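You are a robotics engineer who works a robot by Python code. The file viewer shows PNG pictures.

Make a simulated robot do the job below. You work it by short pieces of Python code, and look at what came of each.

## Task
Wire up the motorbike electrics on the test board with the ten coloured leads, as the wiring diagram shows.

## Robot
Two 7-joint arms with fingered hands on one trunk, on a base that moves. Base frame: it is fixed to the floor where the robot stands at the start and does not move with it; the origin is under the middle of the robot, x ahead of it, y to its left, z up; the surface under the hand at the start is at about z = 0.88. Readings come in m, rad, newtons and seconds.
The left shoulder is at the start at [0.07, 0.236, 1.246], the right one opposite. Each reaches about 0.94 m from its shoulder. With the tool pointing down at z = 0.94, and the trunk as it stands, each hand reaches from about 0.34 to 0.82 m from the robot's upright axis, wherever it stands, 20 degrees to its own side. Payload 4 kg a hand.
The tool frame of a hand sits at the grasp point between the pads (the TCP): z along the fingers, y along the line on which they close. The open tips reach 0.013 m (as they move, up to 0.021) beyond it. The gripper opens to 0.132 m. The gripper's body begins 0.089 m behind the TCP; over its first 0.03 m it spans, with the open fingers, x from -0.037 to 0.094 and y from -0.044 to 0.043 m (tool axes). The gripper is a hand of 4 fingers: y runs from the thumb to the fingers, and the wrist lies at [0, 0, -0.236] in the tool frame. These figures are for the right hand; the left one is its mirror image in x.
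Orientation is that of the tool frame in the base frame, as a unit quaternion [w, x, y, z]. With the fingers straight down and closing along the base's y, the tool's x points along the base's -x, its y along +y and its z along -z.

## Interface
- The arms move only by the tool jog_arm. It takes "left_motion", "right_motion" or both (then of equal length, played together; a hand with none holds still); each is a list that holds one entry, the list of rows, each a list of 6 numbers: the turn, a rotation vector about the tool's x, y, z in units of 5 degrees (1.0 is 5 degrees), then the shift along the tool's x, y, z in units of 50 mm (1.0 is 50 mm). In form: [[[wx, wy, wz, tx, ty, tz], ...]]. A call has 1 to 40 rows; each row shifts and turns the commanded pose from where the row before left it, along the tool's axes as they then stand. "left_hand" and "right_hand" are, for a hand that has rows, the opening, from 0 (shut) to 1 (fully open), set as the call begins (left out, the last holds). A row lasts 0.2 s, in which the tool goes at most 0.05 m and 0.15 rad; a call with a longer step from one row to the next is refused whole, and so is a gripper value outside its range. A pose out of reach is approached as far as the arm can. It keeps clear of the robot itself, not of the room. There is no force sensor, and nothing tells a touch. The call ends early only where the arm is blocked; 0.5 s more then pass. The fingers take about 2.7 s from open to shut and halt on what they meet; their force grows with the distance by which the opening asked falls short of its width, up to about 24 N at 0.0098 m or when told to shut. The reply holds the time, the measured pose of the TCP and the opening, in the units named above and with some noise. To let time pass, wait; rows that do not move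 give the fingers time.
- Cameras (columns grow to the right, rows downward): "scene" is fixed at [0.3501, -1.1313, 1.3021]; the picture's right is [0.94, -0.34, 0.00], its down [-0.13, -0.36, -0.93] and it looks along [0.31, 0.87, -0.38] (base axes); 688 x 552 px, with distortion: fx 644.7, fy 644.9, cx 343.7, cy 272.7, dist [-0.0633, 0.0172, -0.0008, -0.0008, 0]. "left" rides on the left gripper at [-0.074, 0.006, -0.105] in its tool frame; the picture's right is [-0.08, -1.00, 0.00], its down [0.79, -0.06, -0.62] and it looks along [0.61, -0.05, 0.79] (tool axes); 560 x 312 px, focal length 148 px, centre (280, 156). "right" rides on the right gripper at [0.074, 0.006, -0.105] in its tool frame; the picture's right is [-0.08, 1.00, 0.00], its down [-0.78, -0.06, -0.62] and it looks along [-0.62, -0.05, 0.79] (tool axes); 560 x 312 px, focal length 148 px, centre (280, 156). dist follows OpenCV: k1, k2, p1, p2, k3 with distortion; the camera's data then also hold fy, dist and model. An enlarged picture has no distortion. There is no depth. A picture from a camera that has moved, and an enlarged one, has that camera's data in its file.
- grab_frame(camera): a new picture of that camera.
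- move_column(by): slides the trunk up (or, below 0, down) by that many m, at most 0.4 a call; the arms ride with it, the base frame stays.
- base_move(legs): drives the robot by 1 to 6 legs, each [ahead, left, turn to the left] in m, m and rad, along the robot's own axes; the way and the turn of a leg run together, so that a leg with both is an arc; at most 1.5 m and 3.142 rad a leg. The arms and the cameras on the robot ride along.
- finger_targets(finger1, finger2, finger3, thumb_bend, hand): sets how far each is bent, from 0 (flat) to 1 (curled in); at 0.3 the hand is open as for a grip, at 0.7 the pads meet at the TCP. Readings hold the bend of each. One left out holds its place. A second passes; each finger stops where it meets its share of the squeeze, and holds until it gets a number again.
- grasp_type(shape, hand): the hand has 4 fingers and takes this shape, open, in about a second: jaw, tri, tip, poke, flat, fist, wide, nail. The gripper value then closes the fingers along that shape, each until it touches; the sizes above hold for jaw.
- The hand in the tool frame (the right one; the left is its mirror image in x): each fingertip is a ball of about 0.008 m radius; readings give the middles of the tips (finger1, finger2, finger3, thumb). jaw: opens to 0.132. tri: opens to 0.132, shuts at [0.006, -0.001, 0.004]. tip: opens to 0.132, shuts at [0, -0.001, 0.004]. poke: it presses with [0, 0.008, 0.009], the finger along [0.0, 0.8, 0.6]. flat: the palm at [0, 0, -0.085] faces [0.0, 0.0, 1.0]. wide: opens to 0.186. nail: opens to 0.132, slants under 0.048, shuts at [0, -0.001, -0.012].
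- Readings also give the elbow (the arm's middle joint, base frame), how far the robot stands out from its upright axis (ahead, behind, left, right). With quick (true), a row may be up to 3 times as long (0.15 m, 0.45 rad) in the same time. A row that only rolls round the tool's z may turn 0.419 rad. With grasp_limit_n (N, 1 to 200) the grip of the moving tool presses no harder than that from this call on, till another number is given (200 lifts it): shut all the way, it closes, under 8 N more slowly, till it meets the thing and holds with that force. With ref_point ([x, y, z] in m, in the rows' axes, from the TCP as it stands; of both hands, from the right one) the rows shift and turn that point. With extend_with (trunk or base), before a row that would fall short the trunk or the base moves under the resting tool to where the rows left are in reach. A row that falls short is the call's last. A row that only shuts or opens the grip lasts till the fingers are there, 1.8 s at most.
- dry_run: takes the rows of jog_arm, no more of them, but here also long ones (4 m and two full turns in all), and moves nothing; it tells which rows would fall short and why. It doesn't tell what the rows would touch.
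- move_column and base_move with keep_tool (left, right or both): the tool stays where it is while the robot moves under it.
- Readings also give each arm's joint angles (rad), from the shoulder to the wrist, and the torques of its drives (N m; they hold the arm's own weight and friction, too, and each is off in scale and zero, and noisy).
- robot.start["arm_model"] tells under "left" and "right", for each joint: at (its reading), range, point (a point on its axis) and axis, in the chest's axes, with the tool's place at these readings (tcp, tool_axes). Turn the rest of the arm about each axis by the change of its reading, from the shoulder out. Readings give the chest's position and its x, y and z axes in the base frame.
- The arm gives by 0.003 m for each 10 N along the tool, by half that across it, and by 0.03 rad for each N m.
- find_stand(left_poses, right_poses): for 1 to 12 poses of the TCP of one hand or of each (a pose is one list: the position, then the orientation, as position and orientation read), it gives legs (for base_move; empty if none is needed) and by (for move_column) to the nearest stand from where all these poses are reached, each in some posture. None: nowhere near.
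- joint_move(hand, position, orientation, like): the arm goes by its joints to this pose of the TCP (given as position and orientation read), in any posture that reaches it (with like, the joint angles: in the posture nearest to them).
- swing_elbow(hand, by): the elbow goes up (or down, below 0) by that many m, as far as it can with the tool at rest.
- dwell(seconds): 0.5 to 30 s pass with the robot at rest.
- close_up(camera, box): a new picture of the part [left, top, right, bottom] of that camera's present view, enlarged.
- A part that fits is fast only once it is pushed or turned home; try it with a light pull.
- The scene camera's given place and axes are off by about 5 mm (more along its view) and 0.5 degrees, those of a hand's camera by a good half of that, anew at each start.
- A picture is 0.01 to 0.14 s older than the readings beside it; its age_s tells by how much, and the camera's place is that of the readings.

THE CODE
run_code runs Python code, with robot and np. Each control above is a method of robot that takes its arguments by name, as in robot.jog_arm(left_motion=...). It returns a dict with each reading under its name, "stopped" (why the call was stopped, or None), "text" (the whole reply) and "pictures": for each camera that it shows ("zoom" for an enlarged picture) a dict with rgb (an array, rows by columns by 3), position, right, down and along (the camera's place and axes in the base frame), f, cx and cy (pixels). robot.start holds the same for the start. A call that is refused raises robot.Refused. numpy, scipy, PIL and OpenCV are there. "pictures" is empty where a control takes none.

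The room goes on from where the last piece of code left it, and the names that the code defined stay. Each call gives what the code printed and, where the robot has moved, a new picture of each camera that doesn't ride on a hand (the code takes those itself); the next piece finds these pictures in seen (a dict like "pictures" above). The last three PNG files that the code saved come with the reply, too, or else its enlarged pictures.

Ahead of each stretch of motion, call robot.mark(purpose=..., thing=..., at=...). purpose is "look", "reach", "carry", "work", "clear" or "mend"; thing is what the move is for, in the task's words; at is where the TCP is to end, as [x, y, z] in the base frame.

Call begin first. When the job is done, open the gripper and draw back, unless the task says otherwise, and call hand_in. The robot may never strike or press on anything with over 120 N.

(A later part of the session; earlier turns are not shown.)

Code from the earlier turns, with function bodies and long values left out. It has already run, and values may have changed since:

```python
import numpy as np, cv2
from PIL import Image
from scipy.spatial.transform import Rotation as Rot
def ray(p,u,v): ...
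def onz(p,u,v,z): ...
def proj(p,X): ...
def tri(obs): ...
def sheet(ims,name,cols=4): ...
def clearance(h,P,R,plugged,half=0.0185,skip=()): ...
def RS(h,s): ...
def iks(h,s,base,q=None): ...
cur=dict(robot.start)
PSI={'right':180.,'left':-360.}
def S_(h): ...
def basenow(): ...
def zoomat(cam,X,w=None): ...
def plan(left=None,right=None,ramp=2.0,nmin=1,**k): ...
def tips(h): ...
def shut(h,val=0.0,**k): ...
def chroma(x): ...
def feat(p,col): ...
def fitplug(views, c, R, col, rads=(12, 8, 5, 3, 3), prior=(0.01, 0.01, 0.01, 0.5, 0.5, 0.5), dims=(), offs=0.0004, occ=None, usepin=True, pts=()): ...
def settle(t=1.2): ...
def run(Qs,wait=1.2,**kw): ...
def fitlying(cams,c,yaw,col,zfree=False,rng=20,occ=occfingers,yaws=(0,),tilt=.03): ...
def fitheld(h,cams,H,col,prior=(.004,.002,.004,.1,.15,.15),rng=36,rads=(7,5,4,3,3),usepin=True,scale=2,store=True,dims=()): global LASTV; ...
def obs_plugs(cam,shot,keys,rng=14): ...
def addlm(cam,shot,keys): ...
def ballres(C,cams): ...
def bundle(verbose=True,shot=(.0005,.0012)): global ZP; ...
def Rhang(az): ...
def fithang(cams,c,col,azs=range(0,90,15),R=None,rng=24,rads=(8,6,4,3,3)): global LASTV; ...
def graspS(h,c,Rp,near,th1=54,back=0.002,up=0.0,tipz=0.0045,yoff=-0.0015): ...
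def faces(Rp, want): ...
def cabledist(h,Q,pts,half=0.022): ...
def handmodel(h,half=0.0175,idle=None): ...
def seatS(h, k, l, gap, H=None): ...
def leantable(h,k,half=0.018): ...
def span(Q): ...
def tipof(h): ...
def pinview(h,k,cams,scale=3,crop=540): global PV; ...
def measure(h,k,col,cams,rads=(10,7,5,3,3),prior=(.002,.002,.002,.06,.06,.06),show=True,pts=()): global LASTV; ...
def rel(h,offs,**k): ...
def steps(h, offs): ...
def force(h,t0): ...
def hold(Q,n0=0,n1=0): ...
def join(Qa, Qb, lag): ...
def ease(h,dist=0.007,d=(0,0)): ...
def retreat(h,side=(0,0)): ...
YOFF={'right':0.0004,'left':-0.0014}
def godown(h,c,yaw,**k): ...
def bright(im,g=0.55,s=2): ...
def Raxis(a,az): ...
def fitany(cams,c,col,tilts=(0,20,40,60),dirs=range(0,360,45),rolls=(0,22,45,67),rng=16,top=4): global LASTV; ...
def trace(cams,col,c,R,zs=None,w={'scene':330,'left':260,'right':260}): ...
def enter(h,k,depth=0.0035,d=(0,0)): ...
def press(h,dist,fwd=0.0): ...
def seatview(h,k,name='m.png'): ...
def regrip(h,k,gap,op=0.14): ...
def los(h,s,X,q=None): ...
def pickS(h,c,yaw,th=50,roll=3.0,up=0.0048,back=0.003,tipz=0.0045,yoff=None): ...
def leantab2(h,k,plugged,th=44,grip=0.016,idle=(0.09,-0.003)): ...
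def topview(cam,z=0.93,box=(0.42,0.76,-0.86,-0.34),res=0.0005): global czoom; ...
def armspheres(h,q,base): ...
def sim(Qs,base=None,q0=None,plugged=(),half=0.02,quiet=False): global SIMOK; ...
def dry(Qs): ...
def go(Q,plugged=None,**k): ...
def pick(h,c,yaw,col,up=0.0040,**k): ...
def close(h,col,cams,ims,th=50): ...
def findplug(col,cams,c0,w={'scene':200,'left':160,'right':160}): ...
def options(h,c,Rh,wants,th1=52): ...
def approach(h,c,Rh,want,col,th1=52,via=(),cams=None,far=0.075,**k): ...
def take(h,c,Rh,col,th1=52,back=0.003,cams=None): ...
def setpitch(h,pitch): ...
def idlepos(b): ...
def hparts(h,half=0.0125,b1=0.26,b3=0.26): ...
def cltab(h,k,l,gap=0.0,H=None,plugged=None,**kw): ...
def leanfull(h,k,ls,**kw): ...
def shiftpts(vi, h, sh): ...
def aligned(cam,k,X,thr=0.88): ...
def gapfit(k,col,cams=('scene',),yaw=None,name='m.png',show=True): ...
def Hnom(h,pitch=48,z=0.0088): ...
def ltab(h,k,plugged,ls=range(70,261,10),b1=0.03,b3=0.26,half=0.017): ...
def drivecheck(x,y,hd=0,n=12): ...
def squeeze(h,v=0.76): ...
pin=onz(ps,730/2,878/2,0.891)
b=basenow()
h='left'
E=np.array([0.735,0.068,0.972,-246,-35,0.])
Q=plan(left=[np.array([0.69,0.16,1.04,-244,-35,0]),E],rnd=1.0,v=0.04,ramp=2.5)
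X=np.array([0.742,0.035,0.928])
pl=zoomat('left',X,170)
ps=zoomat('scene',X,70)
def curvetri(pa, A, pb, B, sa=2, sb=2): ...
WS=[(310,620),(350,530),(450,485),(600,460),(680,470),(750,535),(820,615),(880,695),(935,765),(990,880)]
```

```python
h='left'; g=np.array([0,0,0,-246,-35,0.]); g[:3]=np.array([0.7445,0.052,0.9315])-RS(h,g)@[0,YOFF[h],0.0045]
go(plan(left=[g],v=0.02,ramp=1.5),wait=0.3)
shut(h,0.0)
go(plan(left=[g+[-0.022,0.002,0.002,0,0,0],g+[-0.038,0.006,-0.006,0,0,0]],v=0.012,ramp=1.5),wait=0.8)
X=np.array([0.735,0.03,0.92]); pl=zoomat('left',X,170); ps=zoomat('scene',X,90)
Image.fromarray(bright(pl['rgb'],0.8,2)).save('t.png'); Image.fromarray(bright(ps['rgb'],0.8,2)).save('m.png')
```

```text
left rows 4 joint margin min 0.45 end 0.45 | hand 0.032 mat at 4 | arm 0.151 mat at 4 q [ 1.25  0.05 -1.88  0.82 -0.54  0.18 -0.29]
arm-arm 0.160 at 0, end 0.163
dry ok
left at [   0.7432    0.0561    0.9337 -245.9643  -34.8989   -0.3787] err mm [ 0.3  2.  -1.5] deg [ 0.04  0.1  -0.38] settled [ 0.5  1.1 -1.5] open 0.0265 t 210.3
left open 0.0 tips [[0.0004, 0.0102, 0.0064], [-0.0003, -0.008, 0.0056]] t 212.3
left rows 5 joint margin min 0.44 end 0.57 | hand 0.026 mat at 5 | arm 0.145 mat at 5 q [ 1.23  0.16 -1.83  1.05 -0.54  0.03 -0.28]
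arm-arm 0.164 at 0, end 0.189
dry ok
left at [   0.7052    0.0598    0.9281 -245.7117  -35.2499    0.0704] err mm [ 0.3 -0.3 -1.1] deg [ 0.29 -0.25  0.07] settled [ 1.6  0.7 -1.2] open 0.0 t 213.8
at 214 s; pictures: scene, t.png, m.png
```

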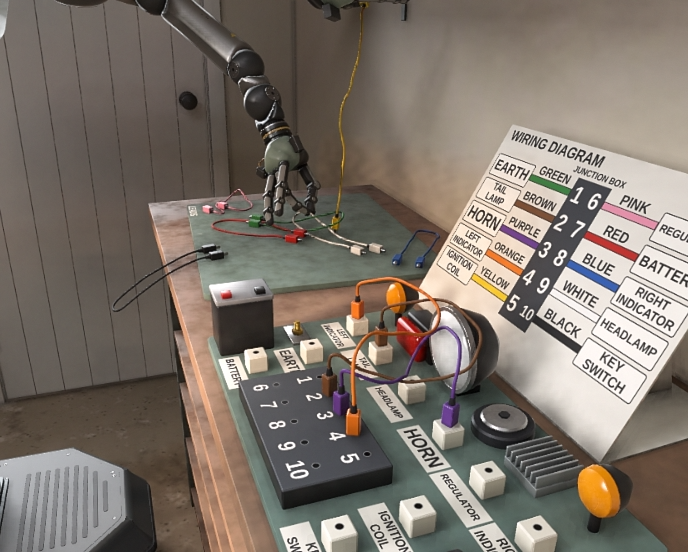

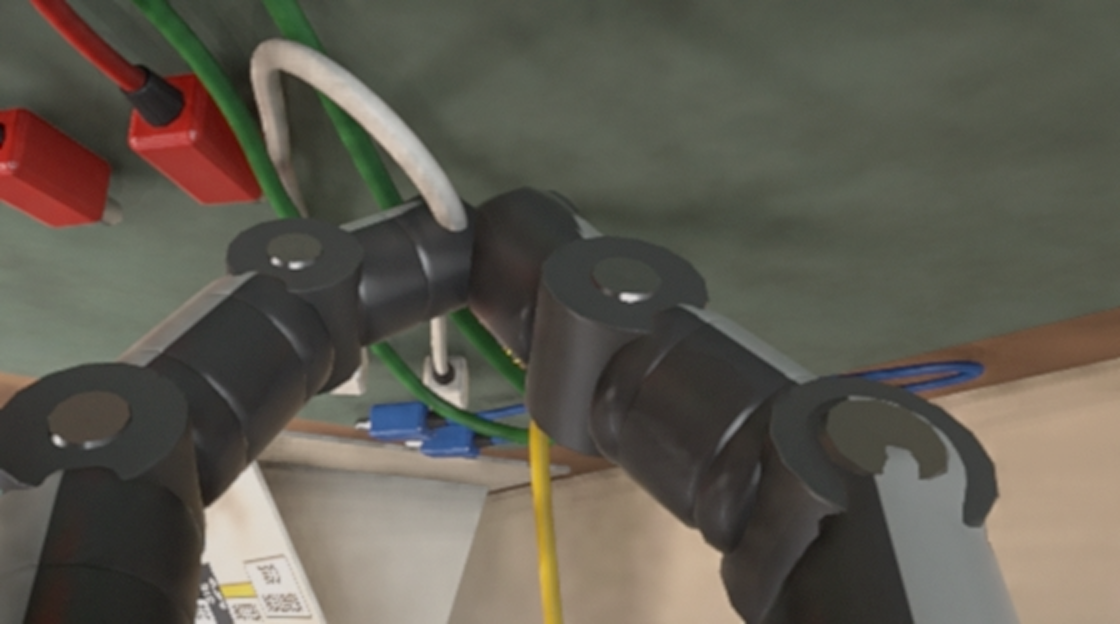

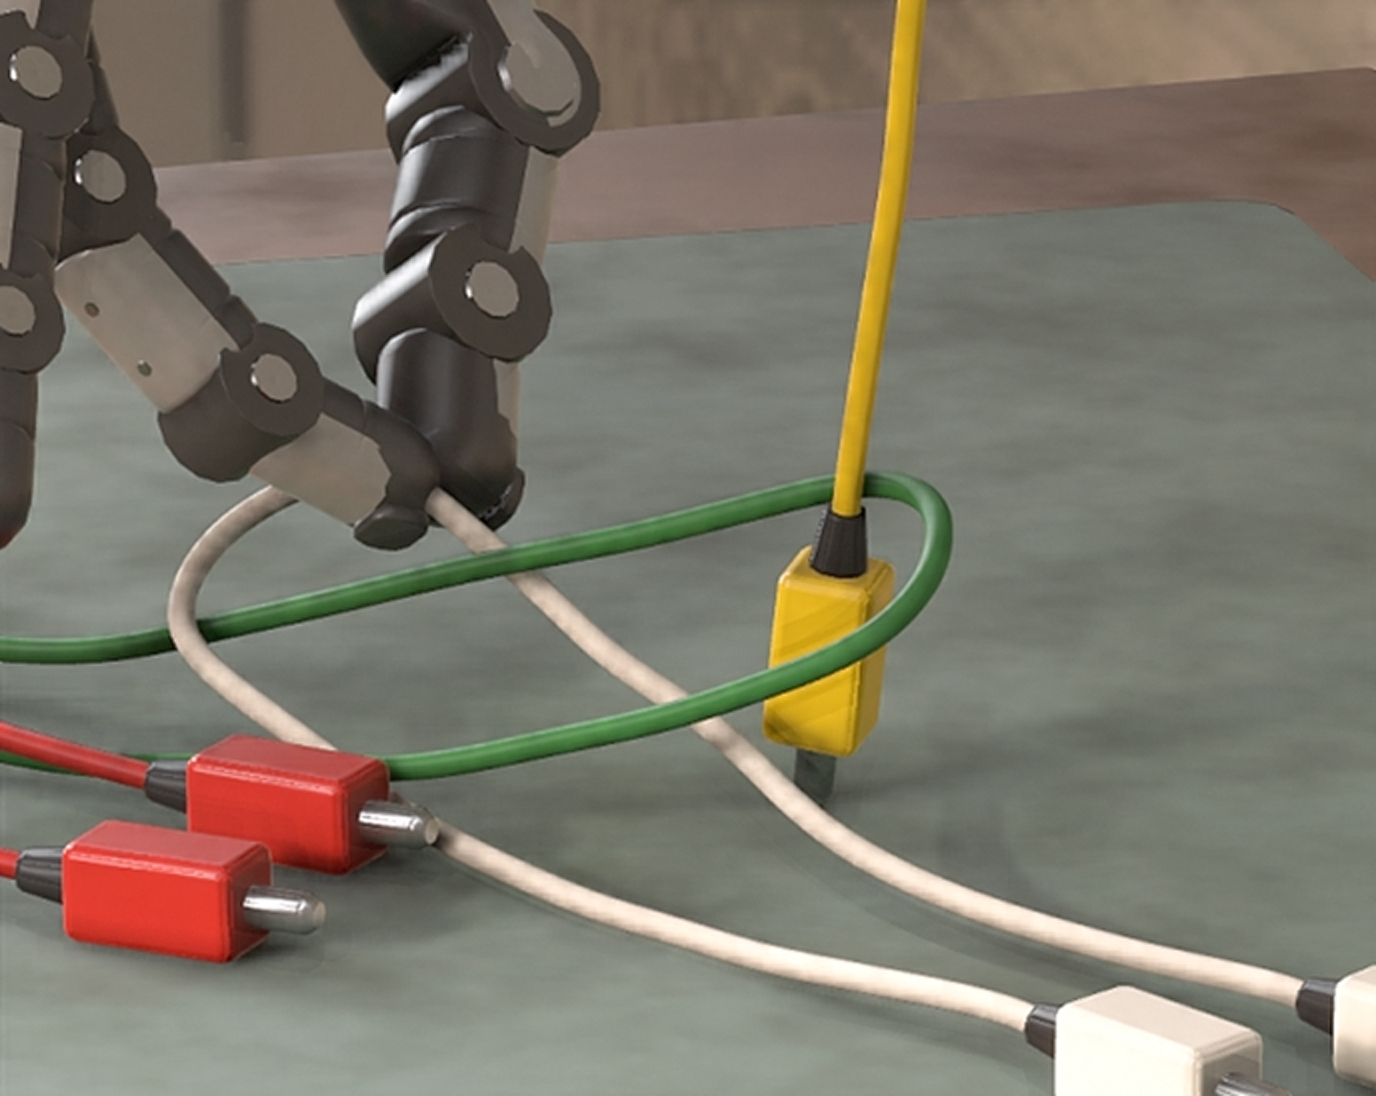

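```python
Qr=plan(right=[np.array([0.745,-0.055,1.312,98,67,-52.])],v=0.025,ramp=1.5)
s=S_('left'); Ql=plan(left=[s+[0,0.010,-0.004,0,0,0],s+[0.0,0.014,-0.014,0,0,0]],v=0.008,ramp=1.5)
go(join(Qr,Ql,3),wait=0.6); print(tips('left').round(3))
ps=zoomat('scene',X,90); Image.fromarray(bright(ps['rgb'],0.8,2)).save('m.png')
```

```text
left rows 7 joint margin min 0.54 end 0.59 | hand 0.001 mat at 7 | arm 0.130 mat at 7 q [ 1.19  0.18 -1.81  1.03 -0.53  0.03 -0.33]
right rows 7 joint margin min 0.39 end 0.40 | hand 0.041 shelf at 0 | arm 0.092 shelf at 0 q [ 0.95  1.18 -0.92  1.87 -0.4   0.08  2.6 ]
arm-arm 0.192 at 0, end 0.245
dry ok
right at [  0.7432  -0.0532   1.3119  98.2314  66.7418 -52.7746] err mm [-1.8  1.8 -0.1] deg [ 0.23 -0.26 -0.77] settled [-0.4 -0.7  0.6] open 0.0089 t 216.4
left at [   0.7045    0.0751    0.9135 -245.8521  -35.2631    0.0813] err mm [-0.8  1.3 -0.7] deg [-0.14 -0.01  0.01] settled [-0.6  1.1 -0. ] open 0.0 t 216.4
[[0.627 0.059 0.897]
 [0.7   0.07  0.909]
 [0.632 0.023 0.927]
 [0.71  0.075 0.909]]
at 217 s; pictures: scene, m.png
```

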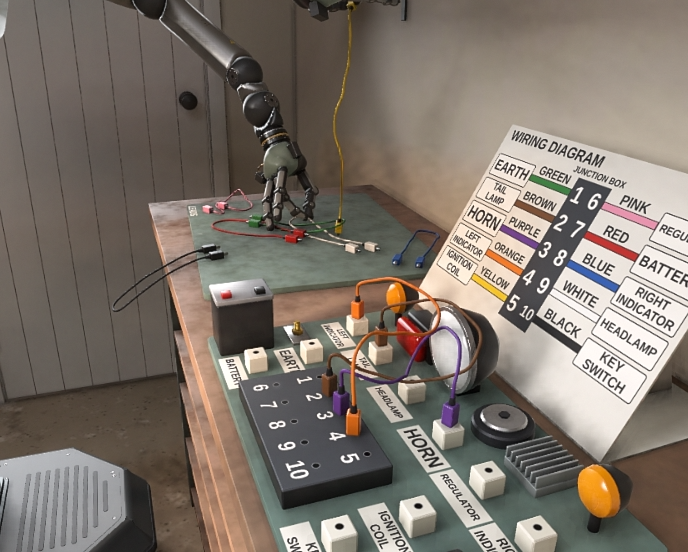

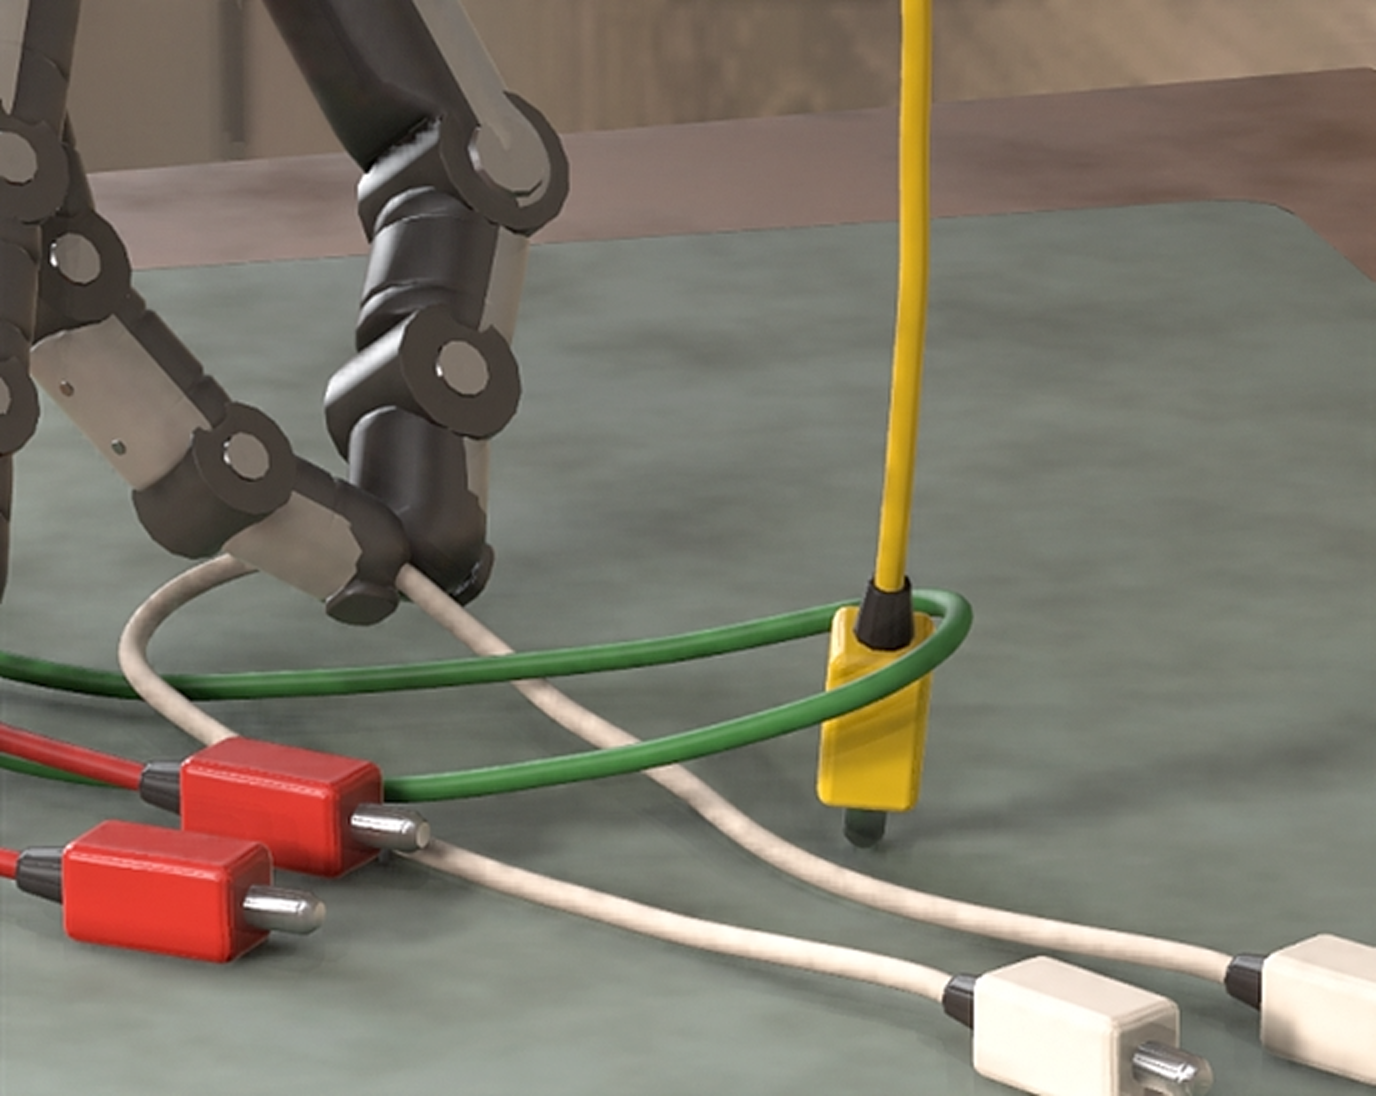

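```python
X=np.array([0.755,0.0,0.918]); pl=zoomat('left',X); pr=zoomat('right',X); ps=zoomat('scene',X,45)
Image.fromarray(np.vstack([bright(pl['rgb'],0.8,2),bright(pr['rgb'],0.8,2)])).save('t.png'); Image.fromarray(bright(ps['rgb'],0.8,1)).save('m.png'); print(onz(zoomat('scene',np.array([0.735,0.03,0.92]),90),864/2,846/2,0.891))
```

```text
[ 0.7455 -0.0099  0.891 ]
at 217 s; pictures: t.png, m.png
```

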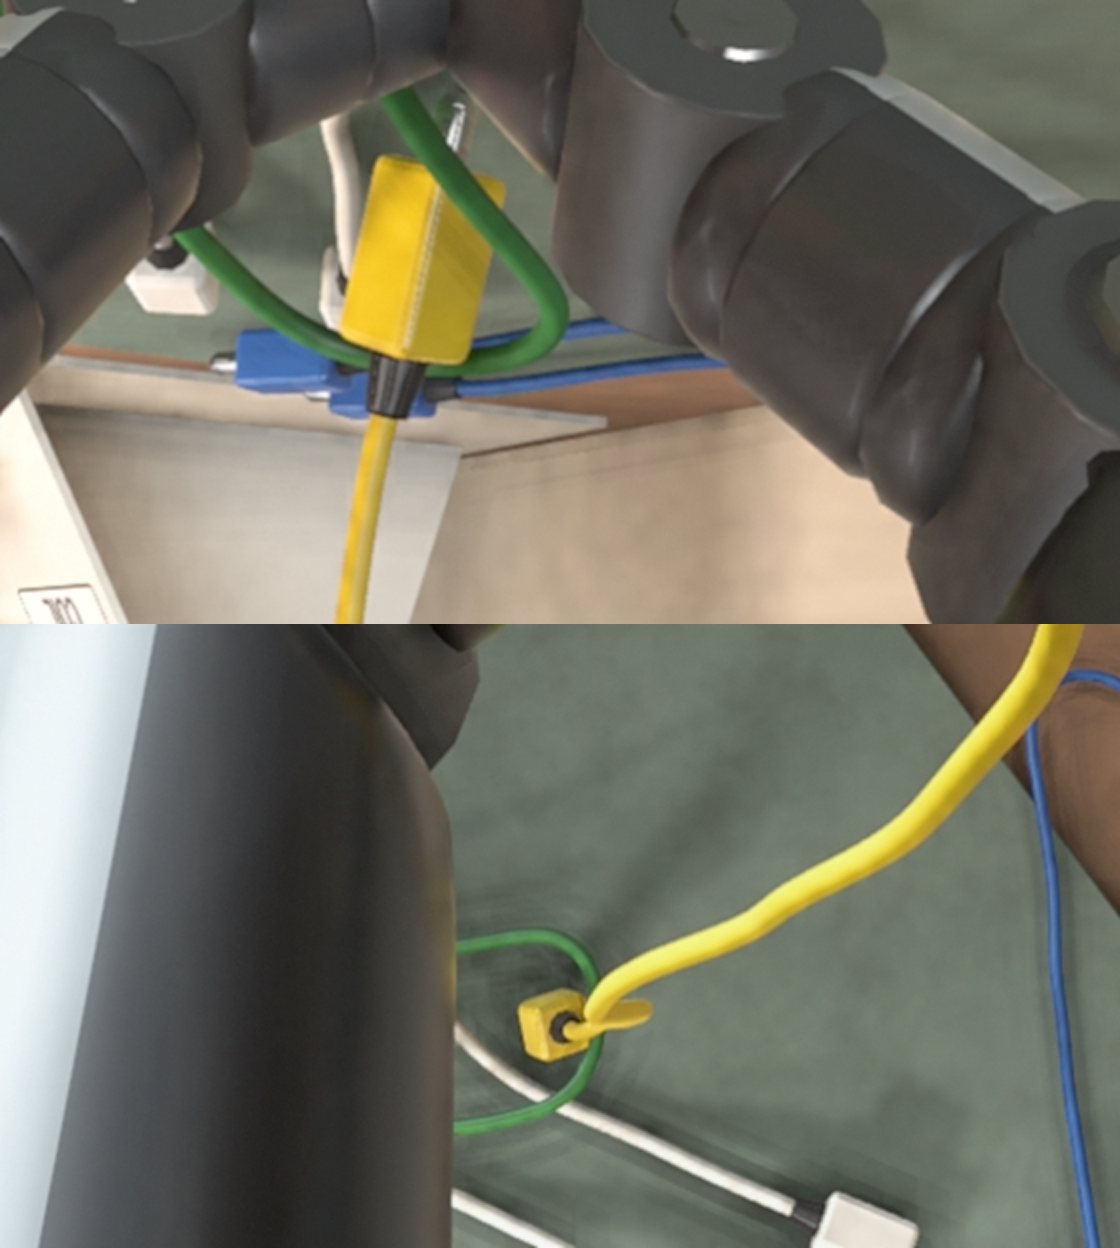

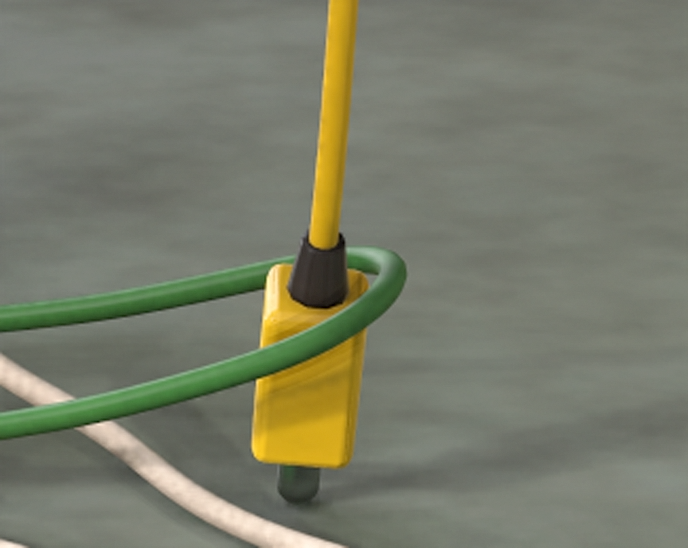

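```python
robot.mark(purpose='carry',thing='yellow lead',at=[0.665,-0.03,1.35])
Q=plan(right=[np.array([0.712,-0.04,1.316,95,64,-42.]),np.array([0.69,-0.025,1.34,88,58,-20.]),np.array([0.665,-0.02,1.352,82,54,-4.])],v=0.016,rnd=0.8,ramp=1.5)
print(np.round([clearance('right',s[:3],RS('right',s),[],0.014)[0] for s in Q['right']],3))
go(Q,wait=0.6)
ps=zoomat('scene',np.array([0.71,0.0,0.93]),130); Image.fromarray(bright(ps['rgb'],0.8,2)).save('m.png')
```

```text
[0.048 0.048 0.048 0.047 0.043 0.039 0.04  0.046 0.048]
right rows 8 joint margin min 0.25 end 0.25 | hand 0.039 shelf at 5 | arm 0.101 shelf at 8 q [ 1.49  0.99 -1.08  1.61 -1.21  0.55  2.59]
arm-arm 0.230 at 3, end 0.235
dry ok
right at [ 0.6657 -0.0188  1.3516 81.9791 54.0629 -3.6896] err mm [ 0.7  1.2 -0.4] deg [-0.02  0.06  0.31] settled [ 1.2  0.1 -1. ] open 0.0098 t 218.8
at 219 s; pictures: scene, m.png
```

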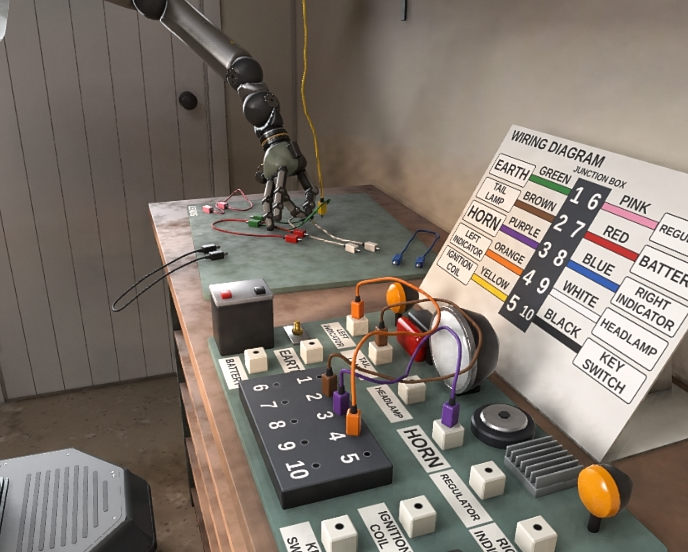

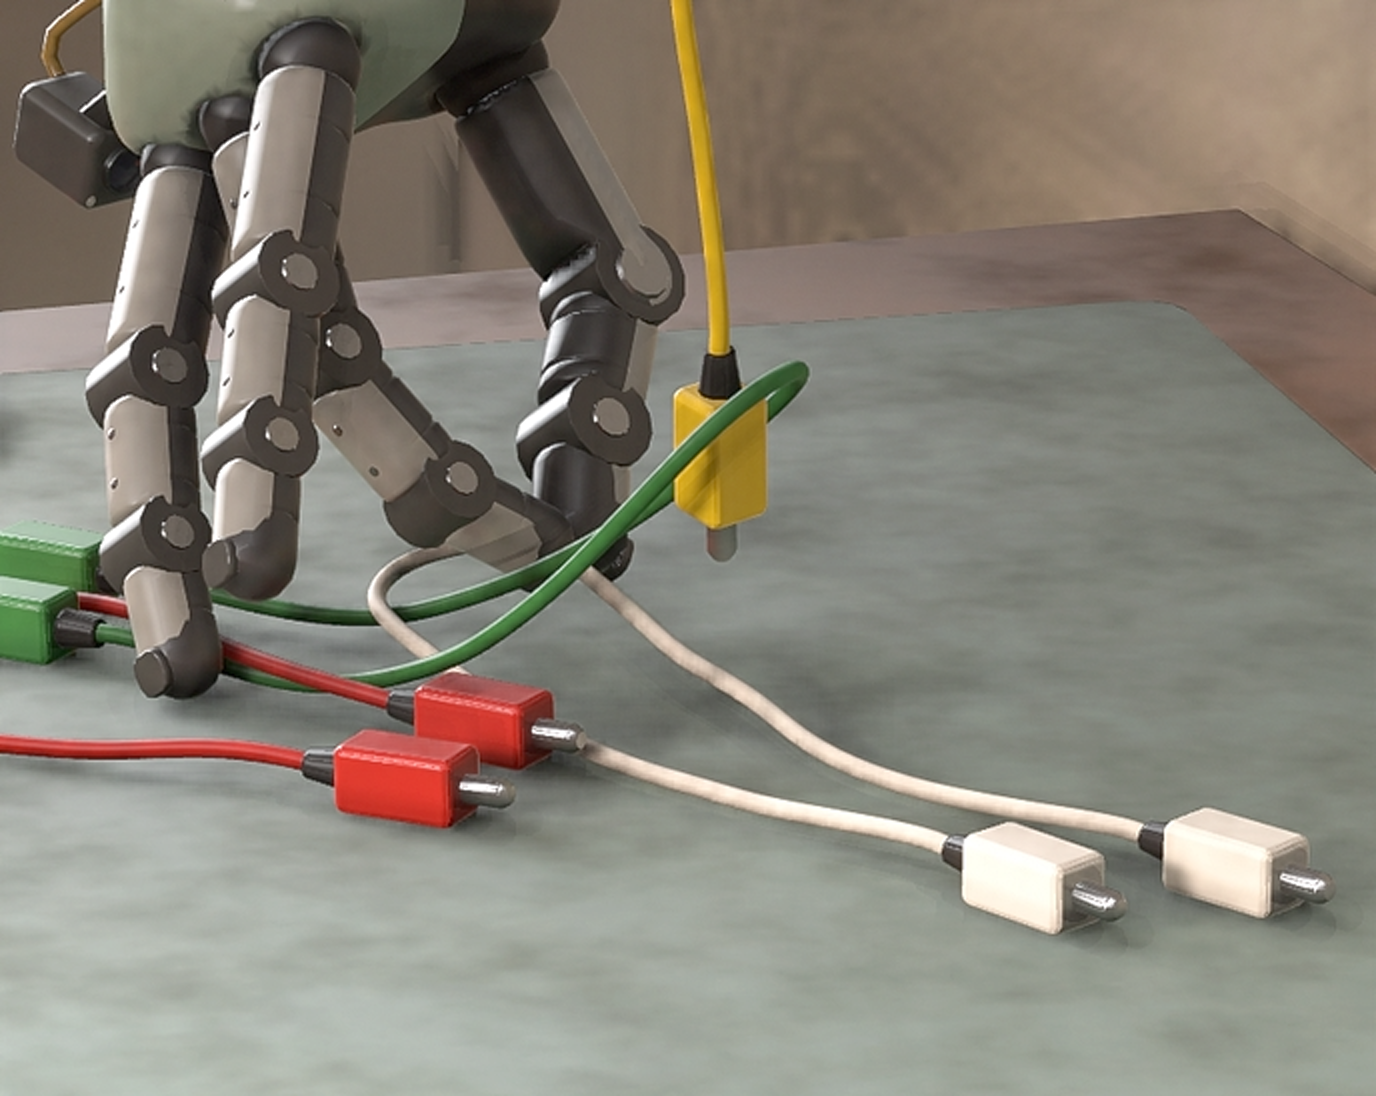

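```python
X=np.array([0.715,-0.02,0.95]); pl=zoomat('left',X,140); pr=zoomat('right',X); ps=zoomat('scene',X,45)
Image.fromarray(np.vstack([bright(pl['rgb'],0.8,2),bright(pr['rgb'],0.8,2)])).save('t.png'); Image.fromarray(bright(ps['rgb'],0.8,1)).save('m.png')
```

```text
at 220 s; pictures: t.png, m.png
```

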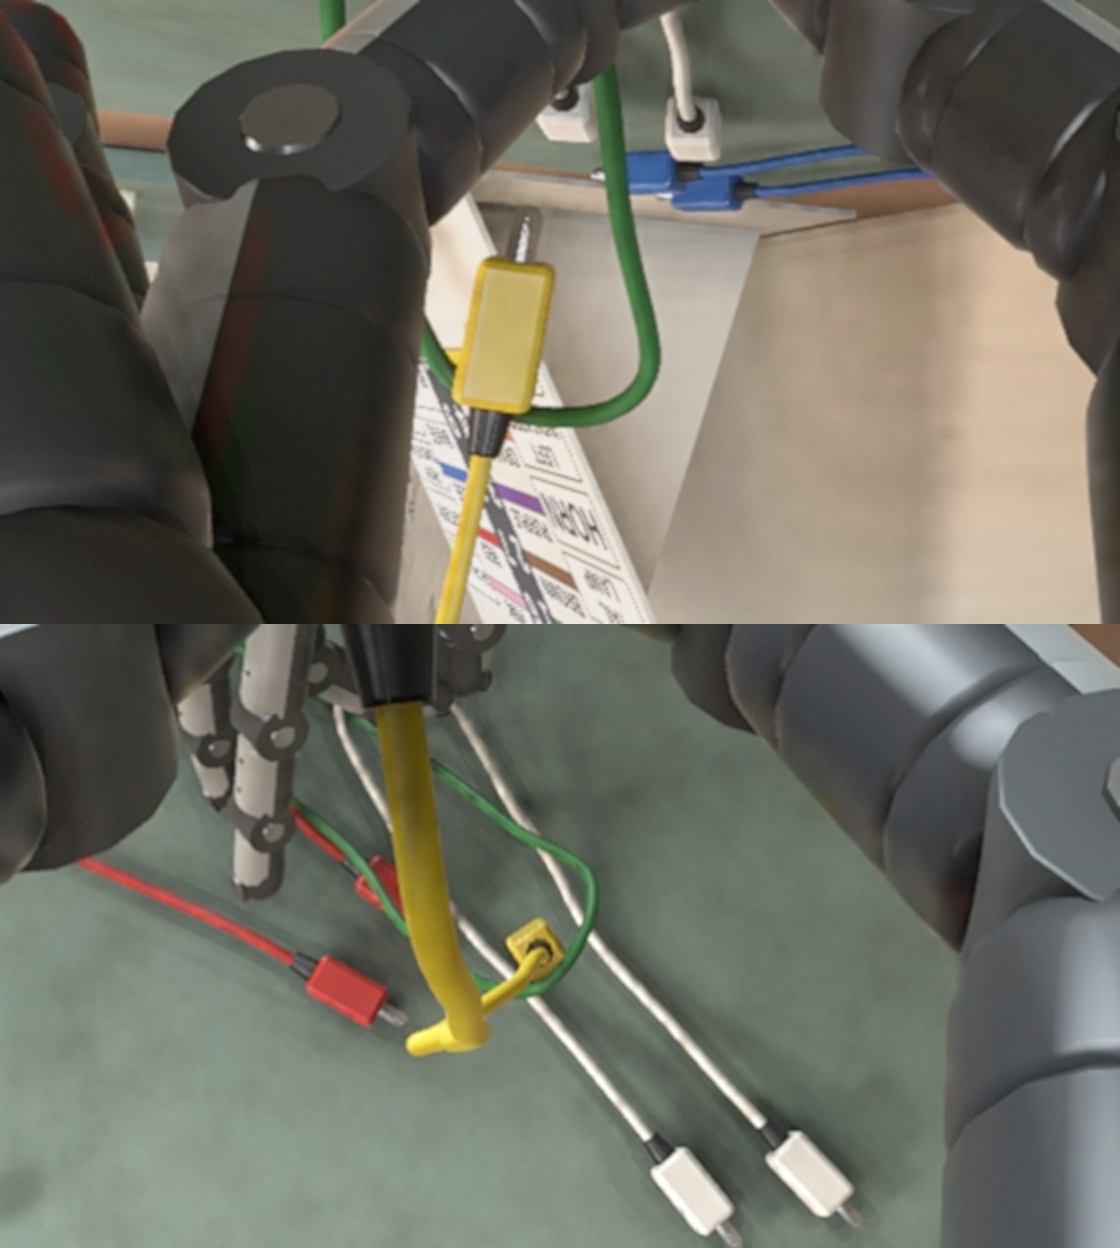

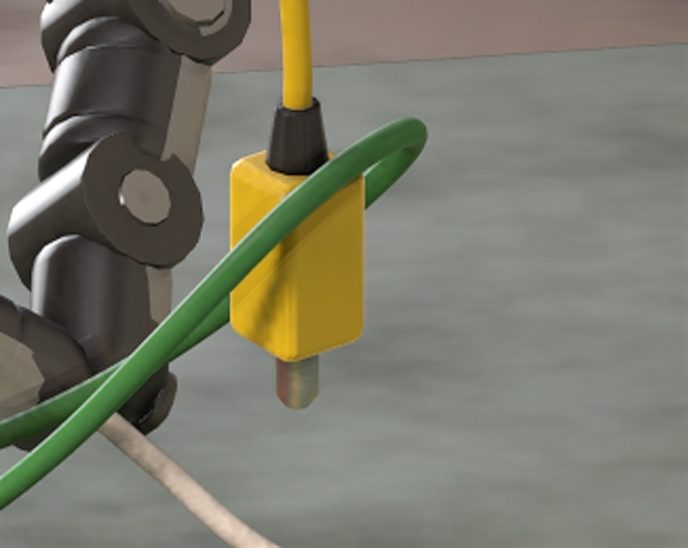

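```python
robot.mark(purpose='mend',thing='green lead caught on the yellow plug',at=[0.65,0.06,1.355])
Q=plan(right=[np.array([0.65,0.06,1.355,82,54,-2.])],v=0.03,ramp=1.5)
go(Q,wait=0.8)
X=np.array([0.69,0.01,0.95]); pr=zoomat('right',X); ps=zoomat('scene',X,100)
Image.fromarray(bright(pr['rgb'],0.8,2)).save('t.png'); Image.fromarray(bright(ps['rgb'],0.8,1)).save('m.png')
```

```text
right rows 5 joint margin min 0.22 end 0.22 | hand 0.049 shelf at 0 | arm 0.099 shelf at 0 q [ 1.54  0.9  -1.14  1.72 -1.1   0.48  2.79]
arm-arm 0.176 at 5, end 0.176
dry ok
right at [ 0.651   0.0598  1.3573 82.319  54.1619 -2.3912] err mm [ 1.  -0.2  2.3] deg [ 0.32  0.16 -0.39] settled [ 0.6 -0.7  0.2] open 0.0097 t 221.5
at 222 s; pictures: scene, t.png, m.png
```

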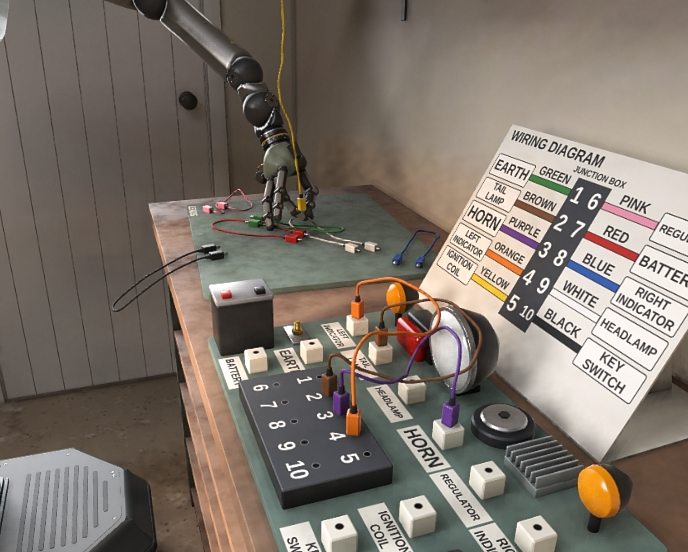

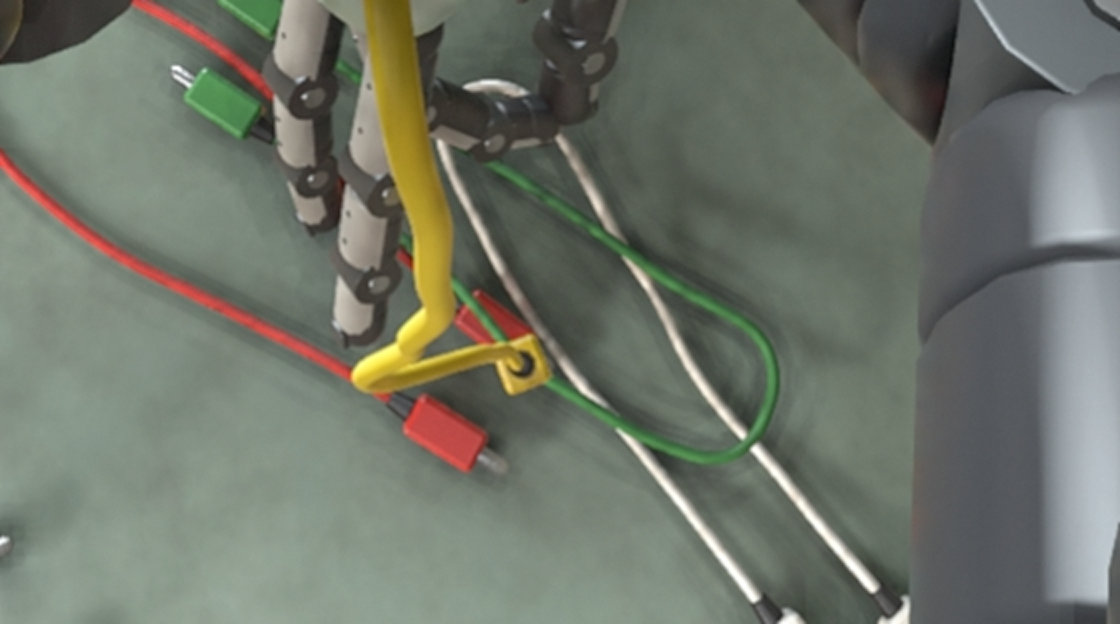

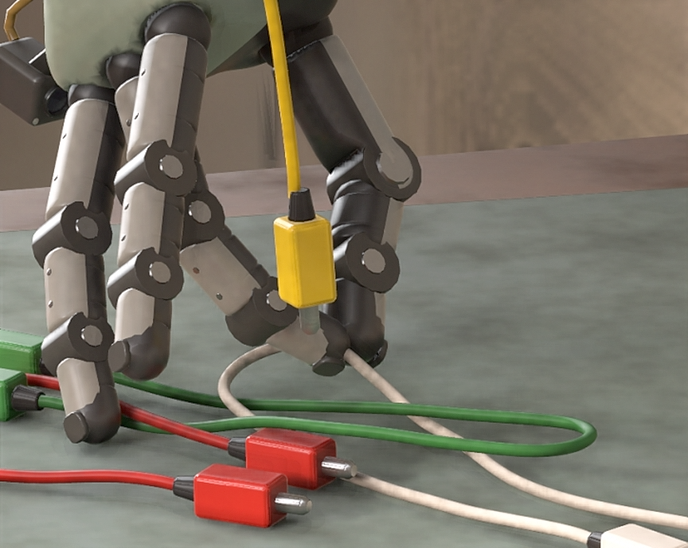

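```python
X=np.array([0.675,0.0,0.955]); pr=zoomat('right',X); ps=zoomat('scene',X)
def blob(p,col,near,rad=120):
    F=cv2.GaussianBlur(feat(p,col)[...,0],(0,0),7); q=proj(p,near)[0]; yy,xx=np.mgrid[:F.shape[0],:F.shape[1]]; F=F*(np.hypot(xx-q[0],yy-q[1])<rad); v,u=np.unravel_index(F.argmax(),F.shape); return float(u),float(v)
a,b=blob(pr,'yellow',X,30),blob(ps,'yellow',X); c,err=tri([(pr,*a),(ps,*b)]); print(a,b,c,err,c-S_('right')[:3])
c,Rh,ims=fitany(('scene','right'),c,'yellow',tilts=(0,15)); sheet(ims,'t.png',2); print(c-S_('right')[:3])
```

```text
(254.0, 141.0) (292.0, 270.0) [0.6619 0.0111 0.9546] [np.float64(0.0008246235919979594), np.float64(0.0008246235919980443)] [ 0.0109 -0.0486 -0.4027]
[([0.05, 0.09, -1.0], 0.42), ([0.03, 0.02, -1.0], 0.47), ([0.05, 0.07, -1.0], 0.58), ([0.05, 0.09, -0.99], 0.44)]
yellow c [0.6609 0.0122 0.9571] axis [ 0.0457  0.086  -0.9953] tilt 6 to az 62 face az -78 tip z over mat 44.7 offs [[-0.2, 0.1, -0.0]] e 0.42
[ 0.0099 -0.0476 -0.4002]
at 225 s; pictures: t.png
```

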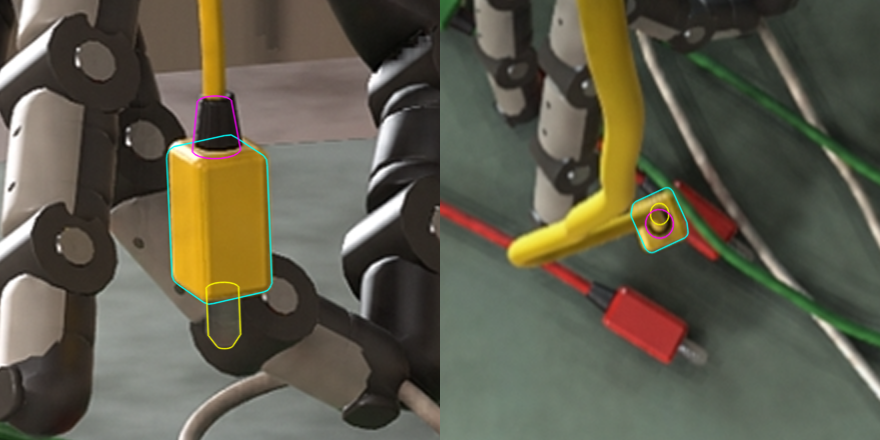

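```python
Qr=plan(right=[np.array([0.60,-0.036,1.352,95,50,0.]),np.array([0.593,-0.041,1.3085,97,49,0.])],v=0.018,rnd=0.8,ramp=2.0)
s=S_('left'); Ql=plan(left=[s+[-0.003,0.012,0.03,0,0,0],np.array([0.665,0.085,0.985,-245,-37,0]),np.array([0.60,0.03,0.985,-244,-38,0])],v=0.025,rnd=0.8,ramp=2.0)
robot.mark(purpose='reach',thing='yellow lead, second plug',at=[0.615,-0.085,0.92])
go(join(Qr,Ql,3),wait=1.0,left_hand=0.2)
X=np.array([0.615,-0.085,0.913]); pl=zoomat('left',X); ps=zoomat('scene',X); sheet([pl['rgb'],ps['rgb']],'t.png',2)
```

```text
left rows 12 joint margin min 0.54 end 0.74 | hand -0.002 mat at 0 | arm 0.129 mat at 3 q [ 1.17  0.34 -1.67  1.61 -0.63 -0.37 -0.14]
right rows 12 joint margin min 0.16 end 0.23 | hand 0.056 shelf at 0 | arm 0.109 shelf at 5 q [ 1.77  1.04 -1.54  1.64 -1.23  0.84  2.32]
arm-arm 0.183 at 0, end 0.185
dry ok
right at [ 0.5918 -0.0408  1.3062 96.8355 49.0541  0.2245] err mm [-1.2  0.2 -2.3] deg [-0.16  0.05  0.22] settled [-0.2  0.3 -0.1] open 0.0099 t 227.4
left at [   0.6003    0.0301    0.985  -244.0932  -37.9701    0.0959] err mm [0.3 0.1 0. ] deg [-0.09  0.03  0.1 ] settled [ 0.9  2.2 -1.7] open 0.028 t 227.4
at 229 s; pictures: scene, t.png
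```

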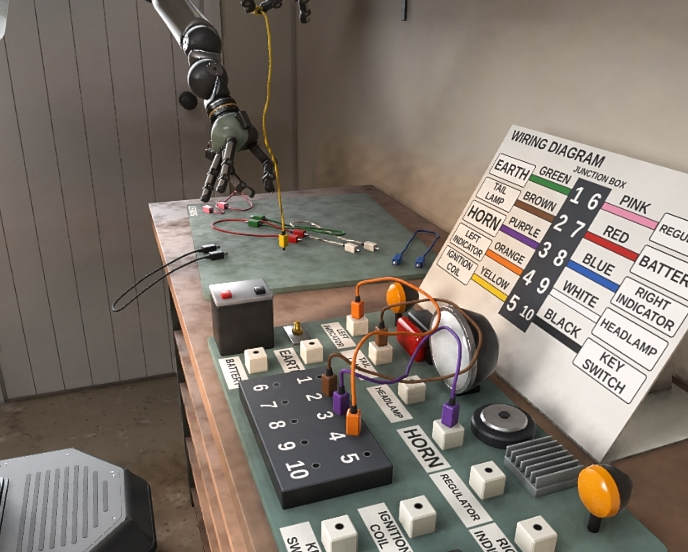

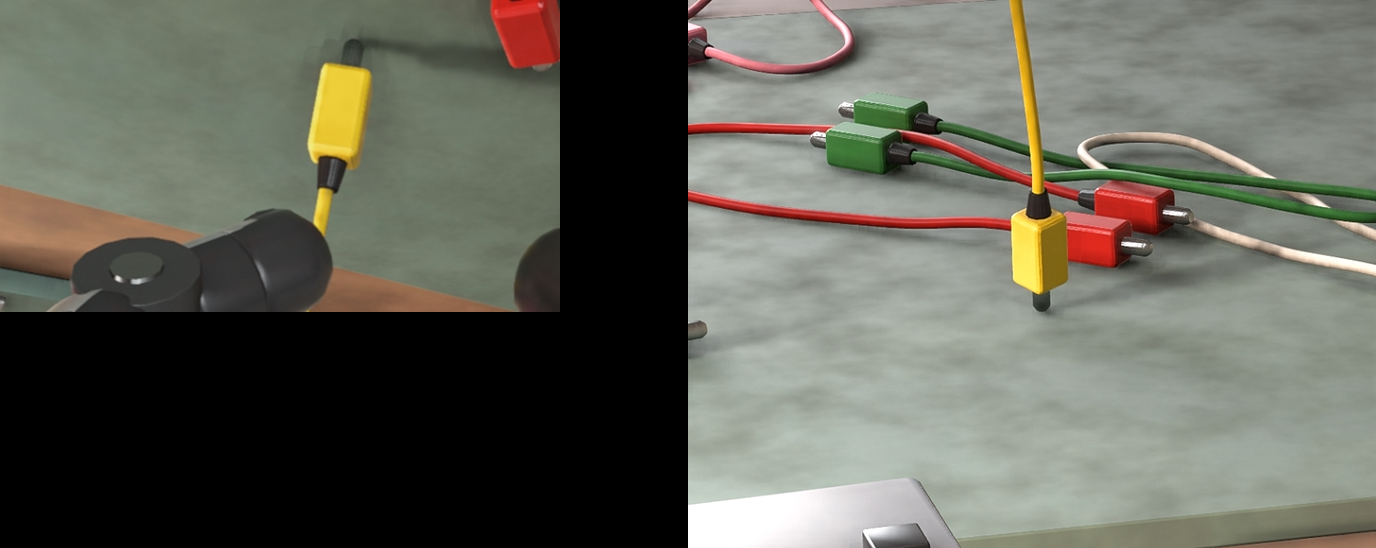

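```python
c=tri([(pl,339,112),(ps,1040-688,250)])[0]; print(c)
c,Rh,ims=fitany(('left','scene'),c,'yellow',tilts=(0,15)); sheet(ims,'t.png',2); options('left',c,Rh,(-250,))
```

```text
[ 0.6227 -0.0593  0.9101]
[([0.03, 0.11, -0.99], 0.38), ([0.03, 0.11, -0.99], 0.41), ([0.04, 0.12, -0.99], 0.42), ([0.04, 0.14, -0.99], 0.6)]
yellow c [ 0.6213 -0.0653  0.9119] axis [ 0.0347  0.1134 -0.9929] tilt 7 to az 73 face az 27 tip z over mat -0.5 offs [[0.1, 0.0, 0.1]] e 0.38
-250 [   0.619   -0.064    0.919 -245.979  -32.987   -5.669] (np.float64(0.009238677854203833), 'mat') 0.37
at 230 s; pictures: t.png
```

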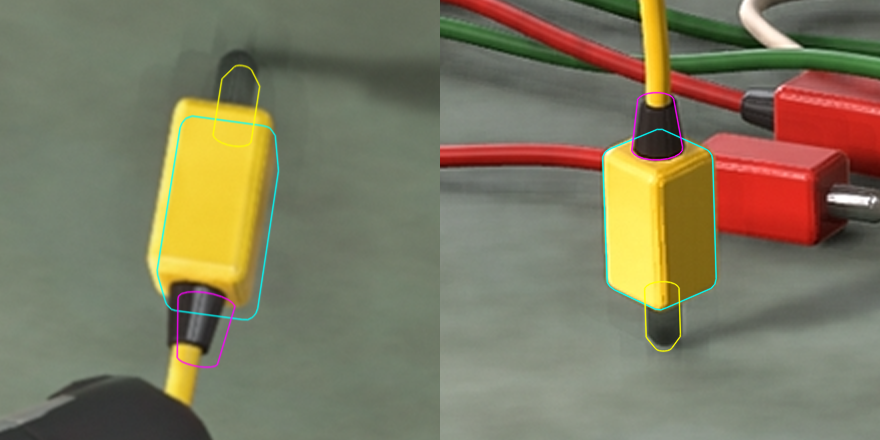

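```python
c,Rh=approach('left',c,Rh,-246,'yellow',cams=('left','scene'),far=0.06)
```

```text
left rows 6 joint margin min 0.43 end 0.43 | hand 0.020 mat at 6 | arm 0.148 mat at 6 q [ 1.18  0.03 -1.83  1.29 -0.59 -0.4  -0.08]
arm-arm 0.130 at 5, end 0.131
dry ok
left at [   0.6068   -0.0403    0.9298 -246.0219  -32.6689   -5.5037] err mm [ 0.5 -1.2  0.9] deg [-0.04  0.32  0.17] settled [ 0.6  0.2 -0.7] open 0.0282 t 231.4
tri [ 0.62   -0.0682  0.9115] [0.0003 0.0003]
[(27, np.float64(0.54))]
yellow c [ 0.6194 -0.0681  0.9118] axis [ 0.0535  0.1386 -0.9889] az 116.9 offs [[0.9, -0.1, 0.4]] e 0.54
at 232 s; pictures: scene, t.png
```

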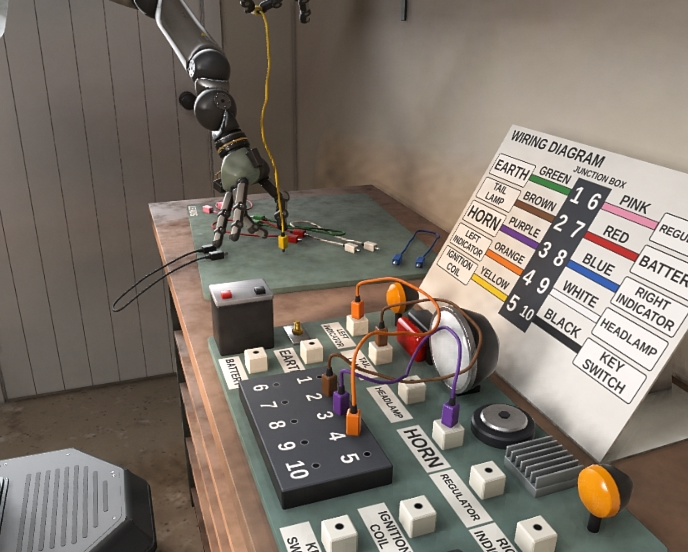

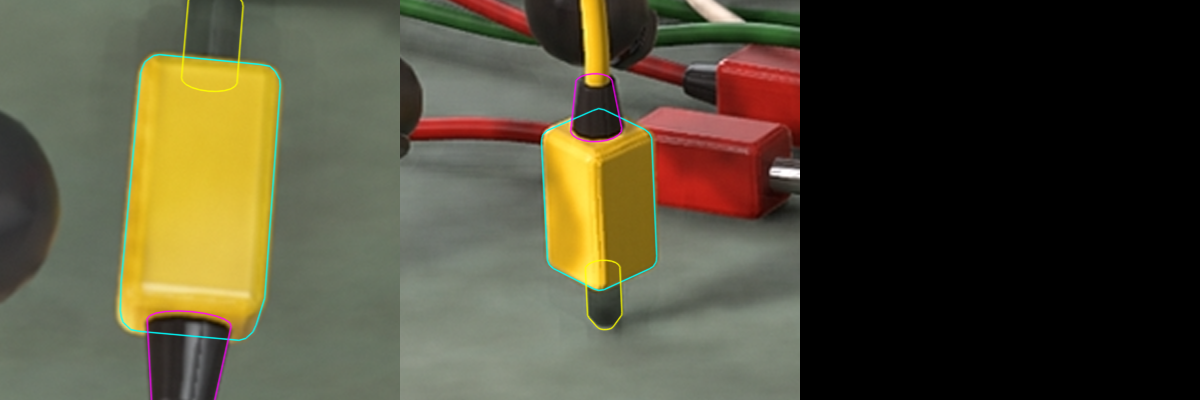

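```python
h='left'; g=graspS(h,c,Rh,PSI[h],th1=52,yoff=YOFF[h],back=0.003); print(g,(g[:3]+RS(h,g)@[-0.023,0.078,0.003]))
Rl=Rot.from_rotvec(Rh[:,2]*np.radians(3.5)).as_matrix()@Rh; g=graspS(h,c,Rl,PSI[h],th1=52,yoff=YOFF[h],back=0.003); print(g,(g[:3]+RS(h,g)@[-0.023,0.078,0.003]))
Rl2=Rot.from_rotvec(Rh[:,2]*np.radians(-3.5)).as_matrix()@Rh; g2=graspS(h,c,Rl2,PSI[h],th1=52,yoff=YOFF[h],back=0.003); print(g2,(g2[:3]+RS(h,g2)@[-0.023,0.078,0.003]))
Rl=Rl if abs(g[5])<abs(g2[5]) else Rl2
take(h,c,Rl,'yellow',cams=('left','scene'))
```

```text
[   0.6173   -0.0669    0.9185 -247.7371  -32.0048   -7.4413] [ 0.5413 -0.0844  0.8952]
[   0.6176   -0.0667    0.9185 -245.2047  -32.2072   -3.3368] [ 0.5406 -0.0852  0.8999]
[   0.6169   -0.067     0.9184 -250.2384  -31.6499  -11.5189] [ 0.5422 -0.0834  0.8905]
left rows 4 joint margin min 0.32 end 0.32 | hand 0.013 mat at 4 | arm 0.139 mat at 4 q [ 1.17 -0.08 -1.84  1.1  -0.6  -0.29 -0.09]
arm-arm 0.111 at 4, end 0.111
dry ok
left at [   0.6176   -0.0663    0.919  -245.1017  -32.4487   -3.799 ] err mm [0.  0.4 0.5] deg [ 0.1  -0.24 -0.46] settled [ 0.6 -0.7 -1.4] open 0.0282 t 232.9
[(25, np.float64(0.52))]
yellow c [ 0.6196 -0.0678  0.9113] axis [ 0.0467  0.1511 -0.9874] az 114.7 offs [[0.9, -0.0, 0.4]] e 0.52
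plug off the aim, tool mm [-0.4 -0.1  0.9]
left open 0.0138 tips [[-0.0002, 0.0112, 0.0031], [-0.0006, -0.014, 0.0024]] t 234.6
yellow left c [ 0.6189 -0.0672  0.9125] axis [ 0.0538  0.0944 -0.9941] | in tool mm [-2.3 -0.4  6.2] pitch 54.1 side -2.0 offs [[0.7, -0.1, 0.3]] e 0.54 []
at 235 s; pictures: scene, t.png
```

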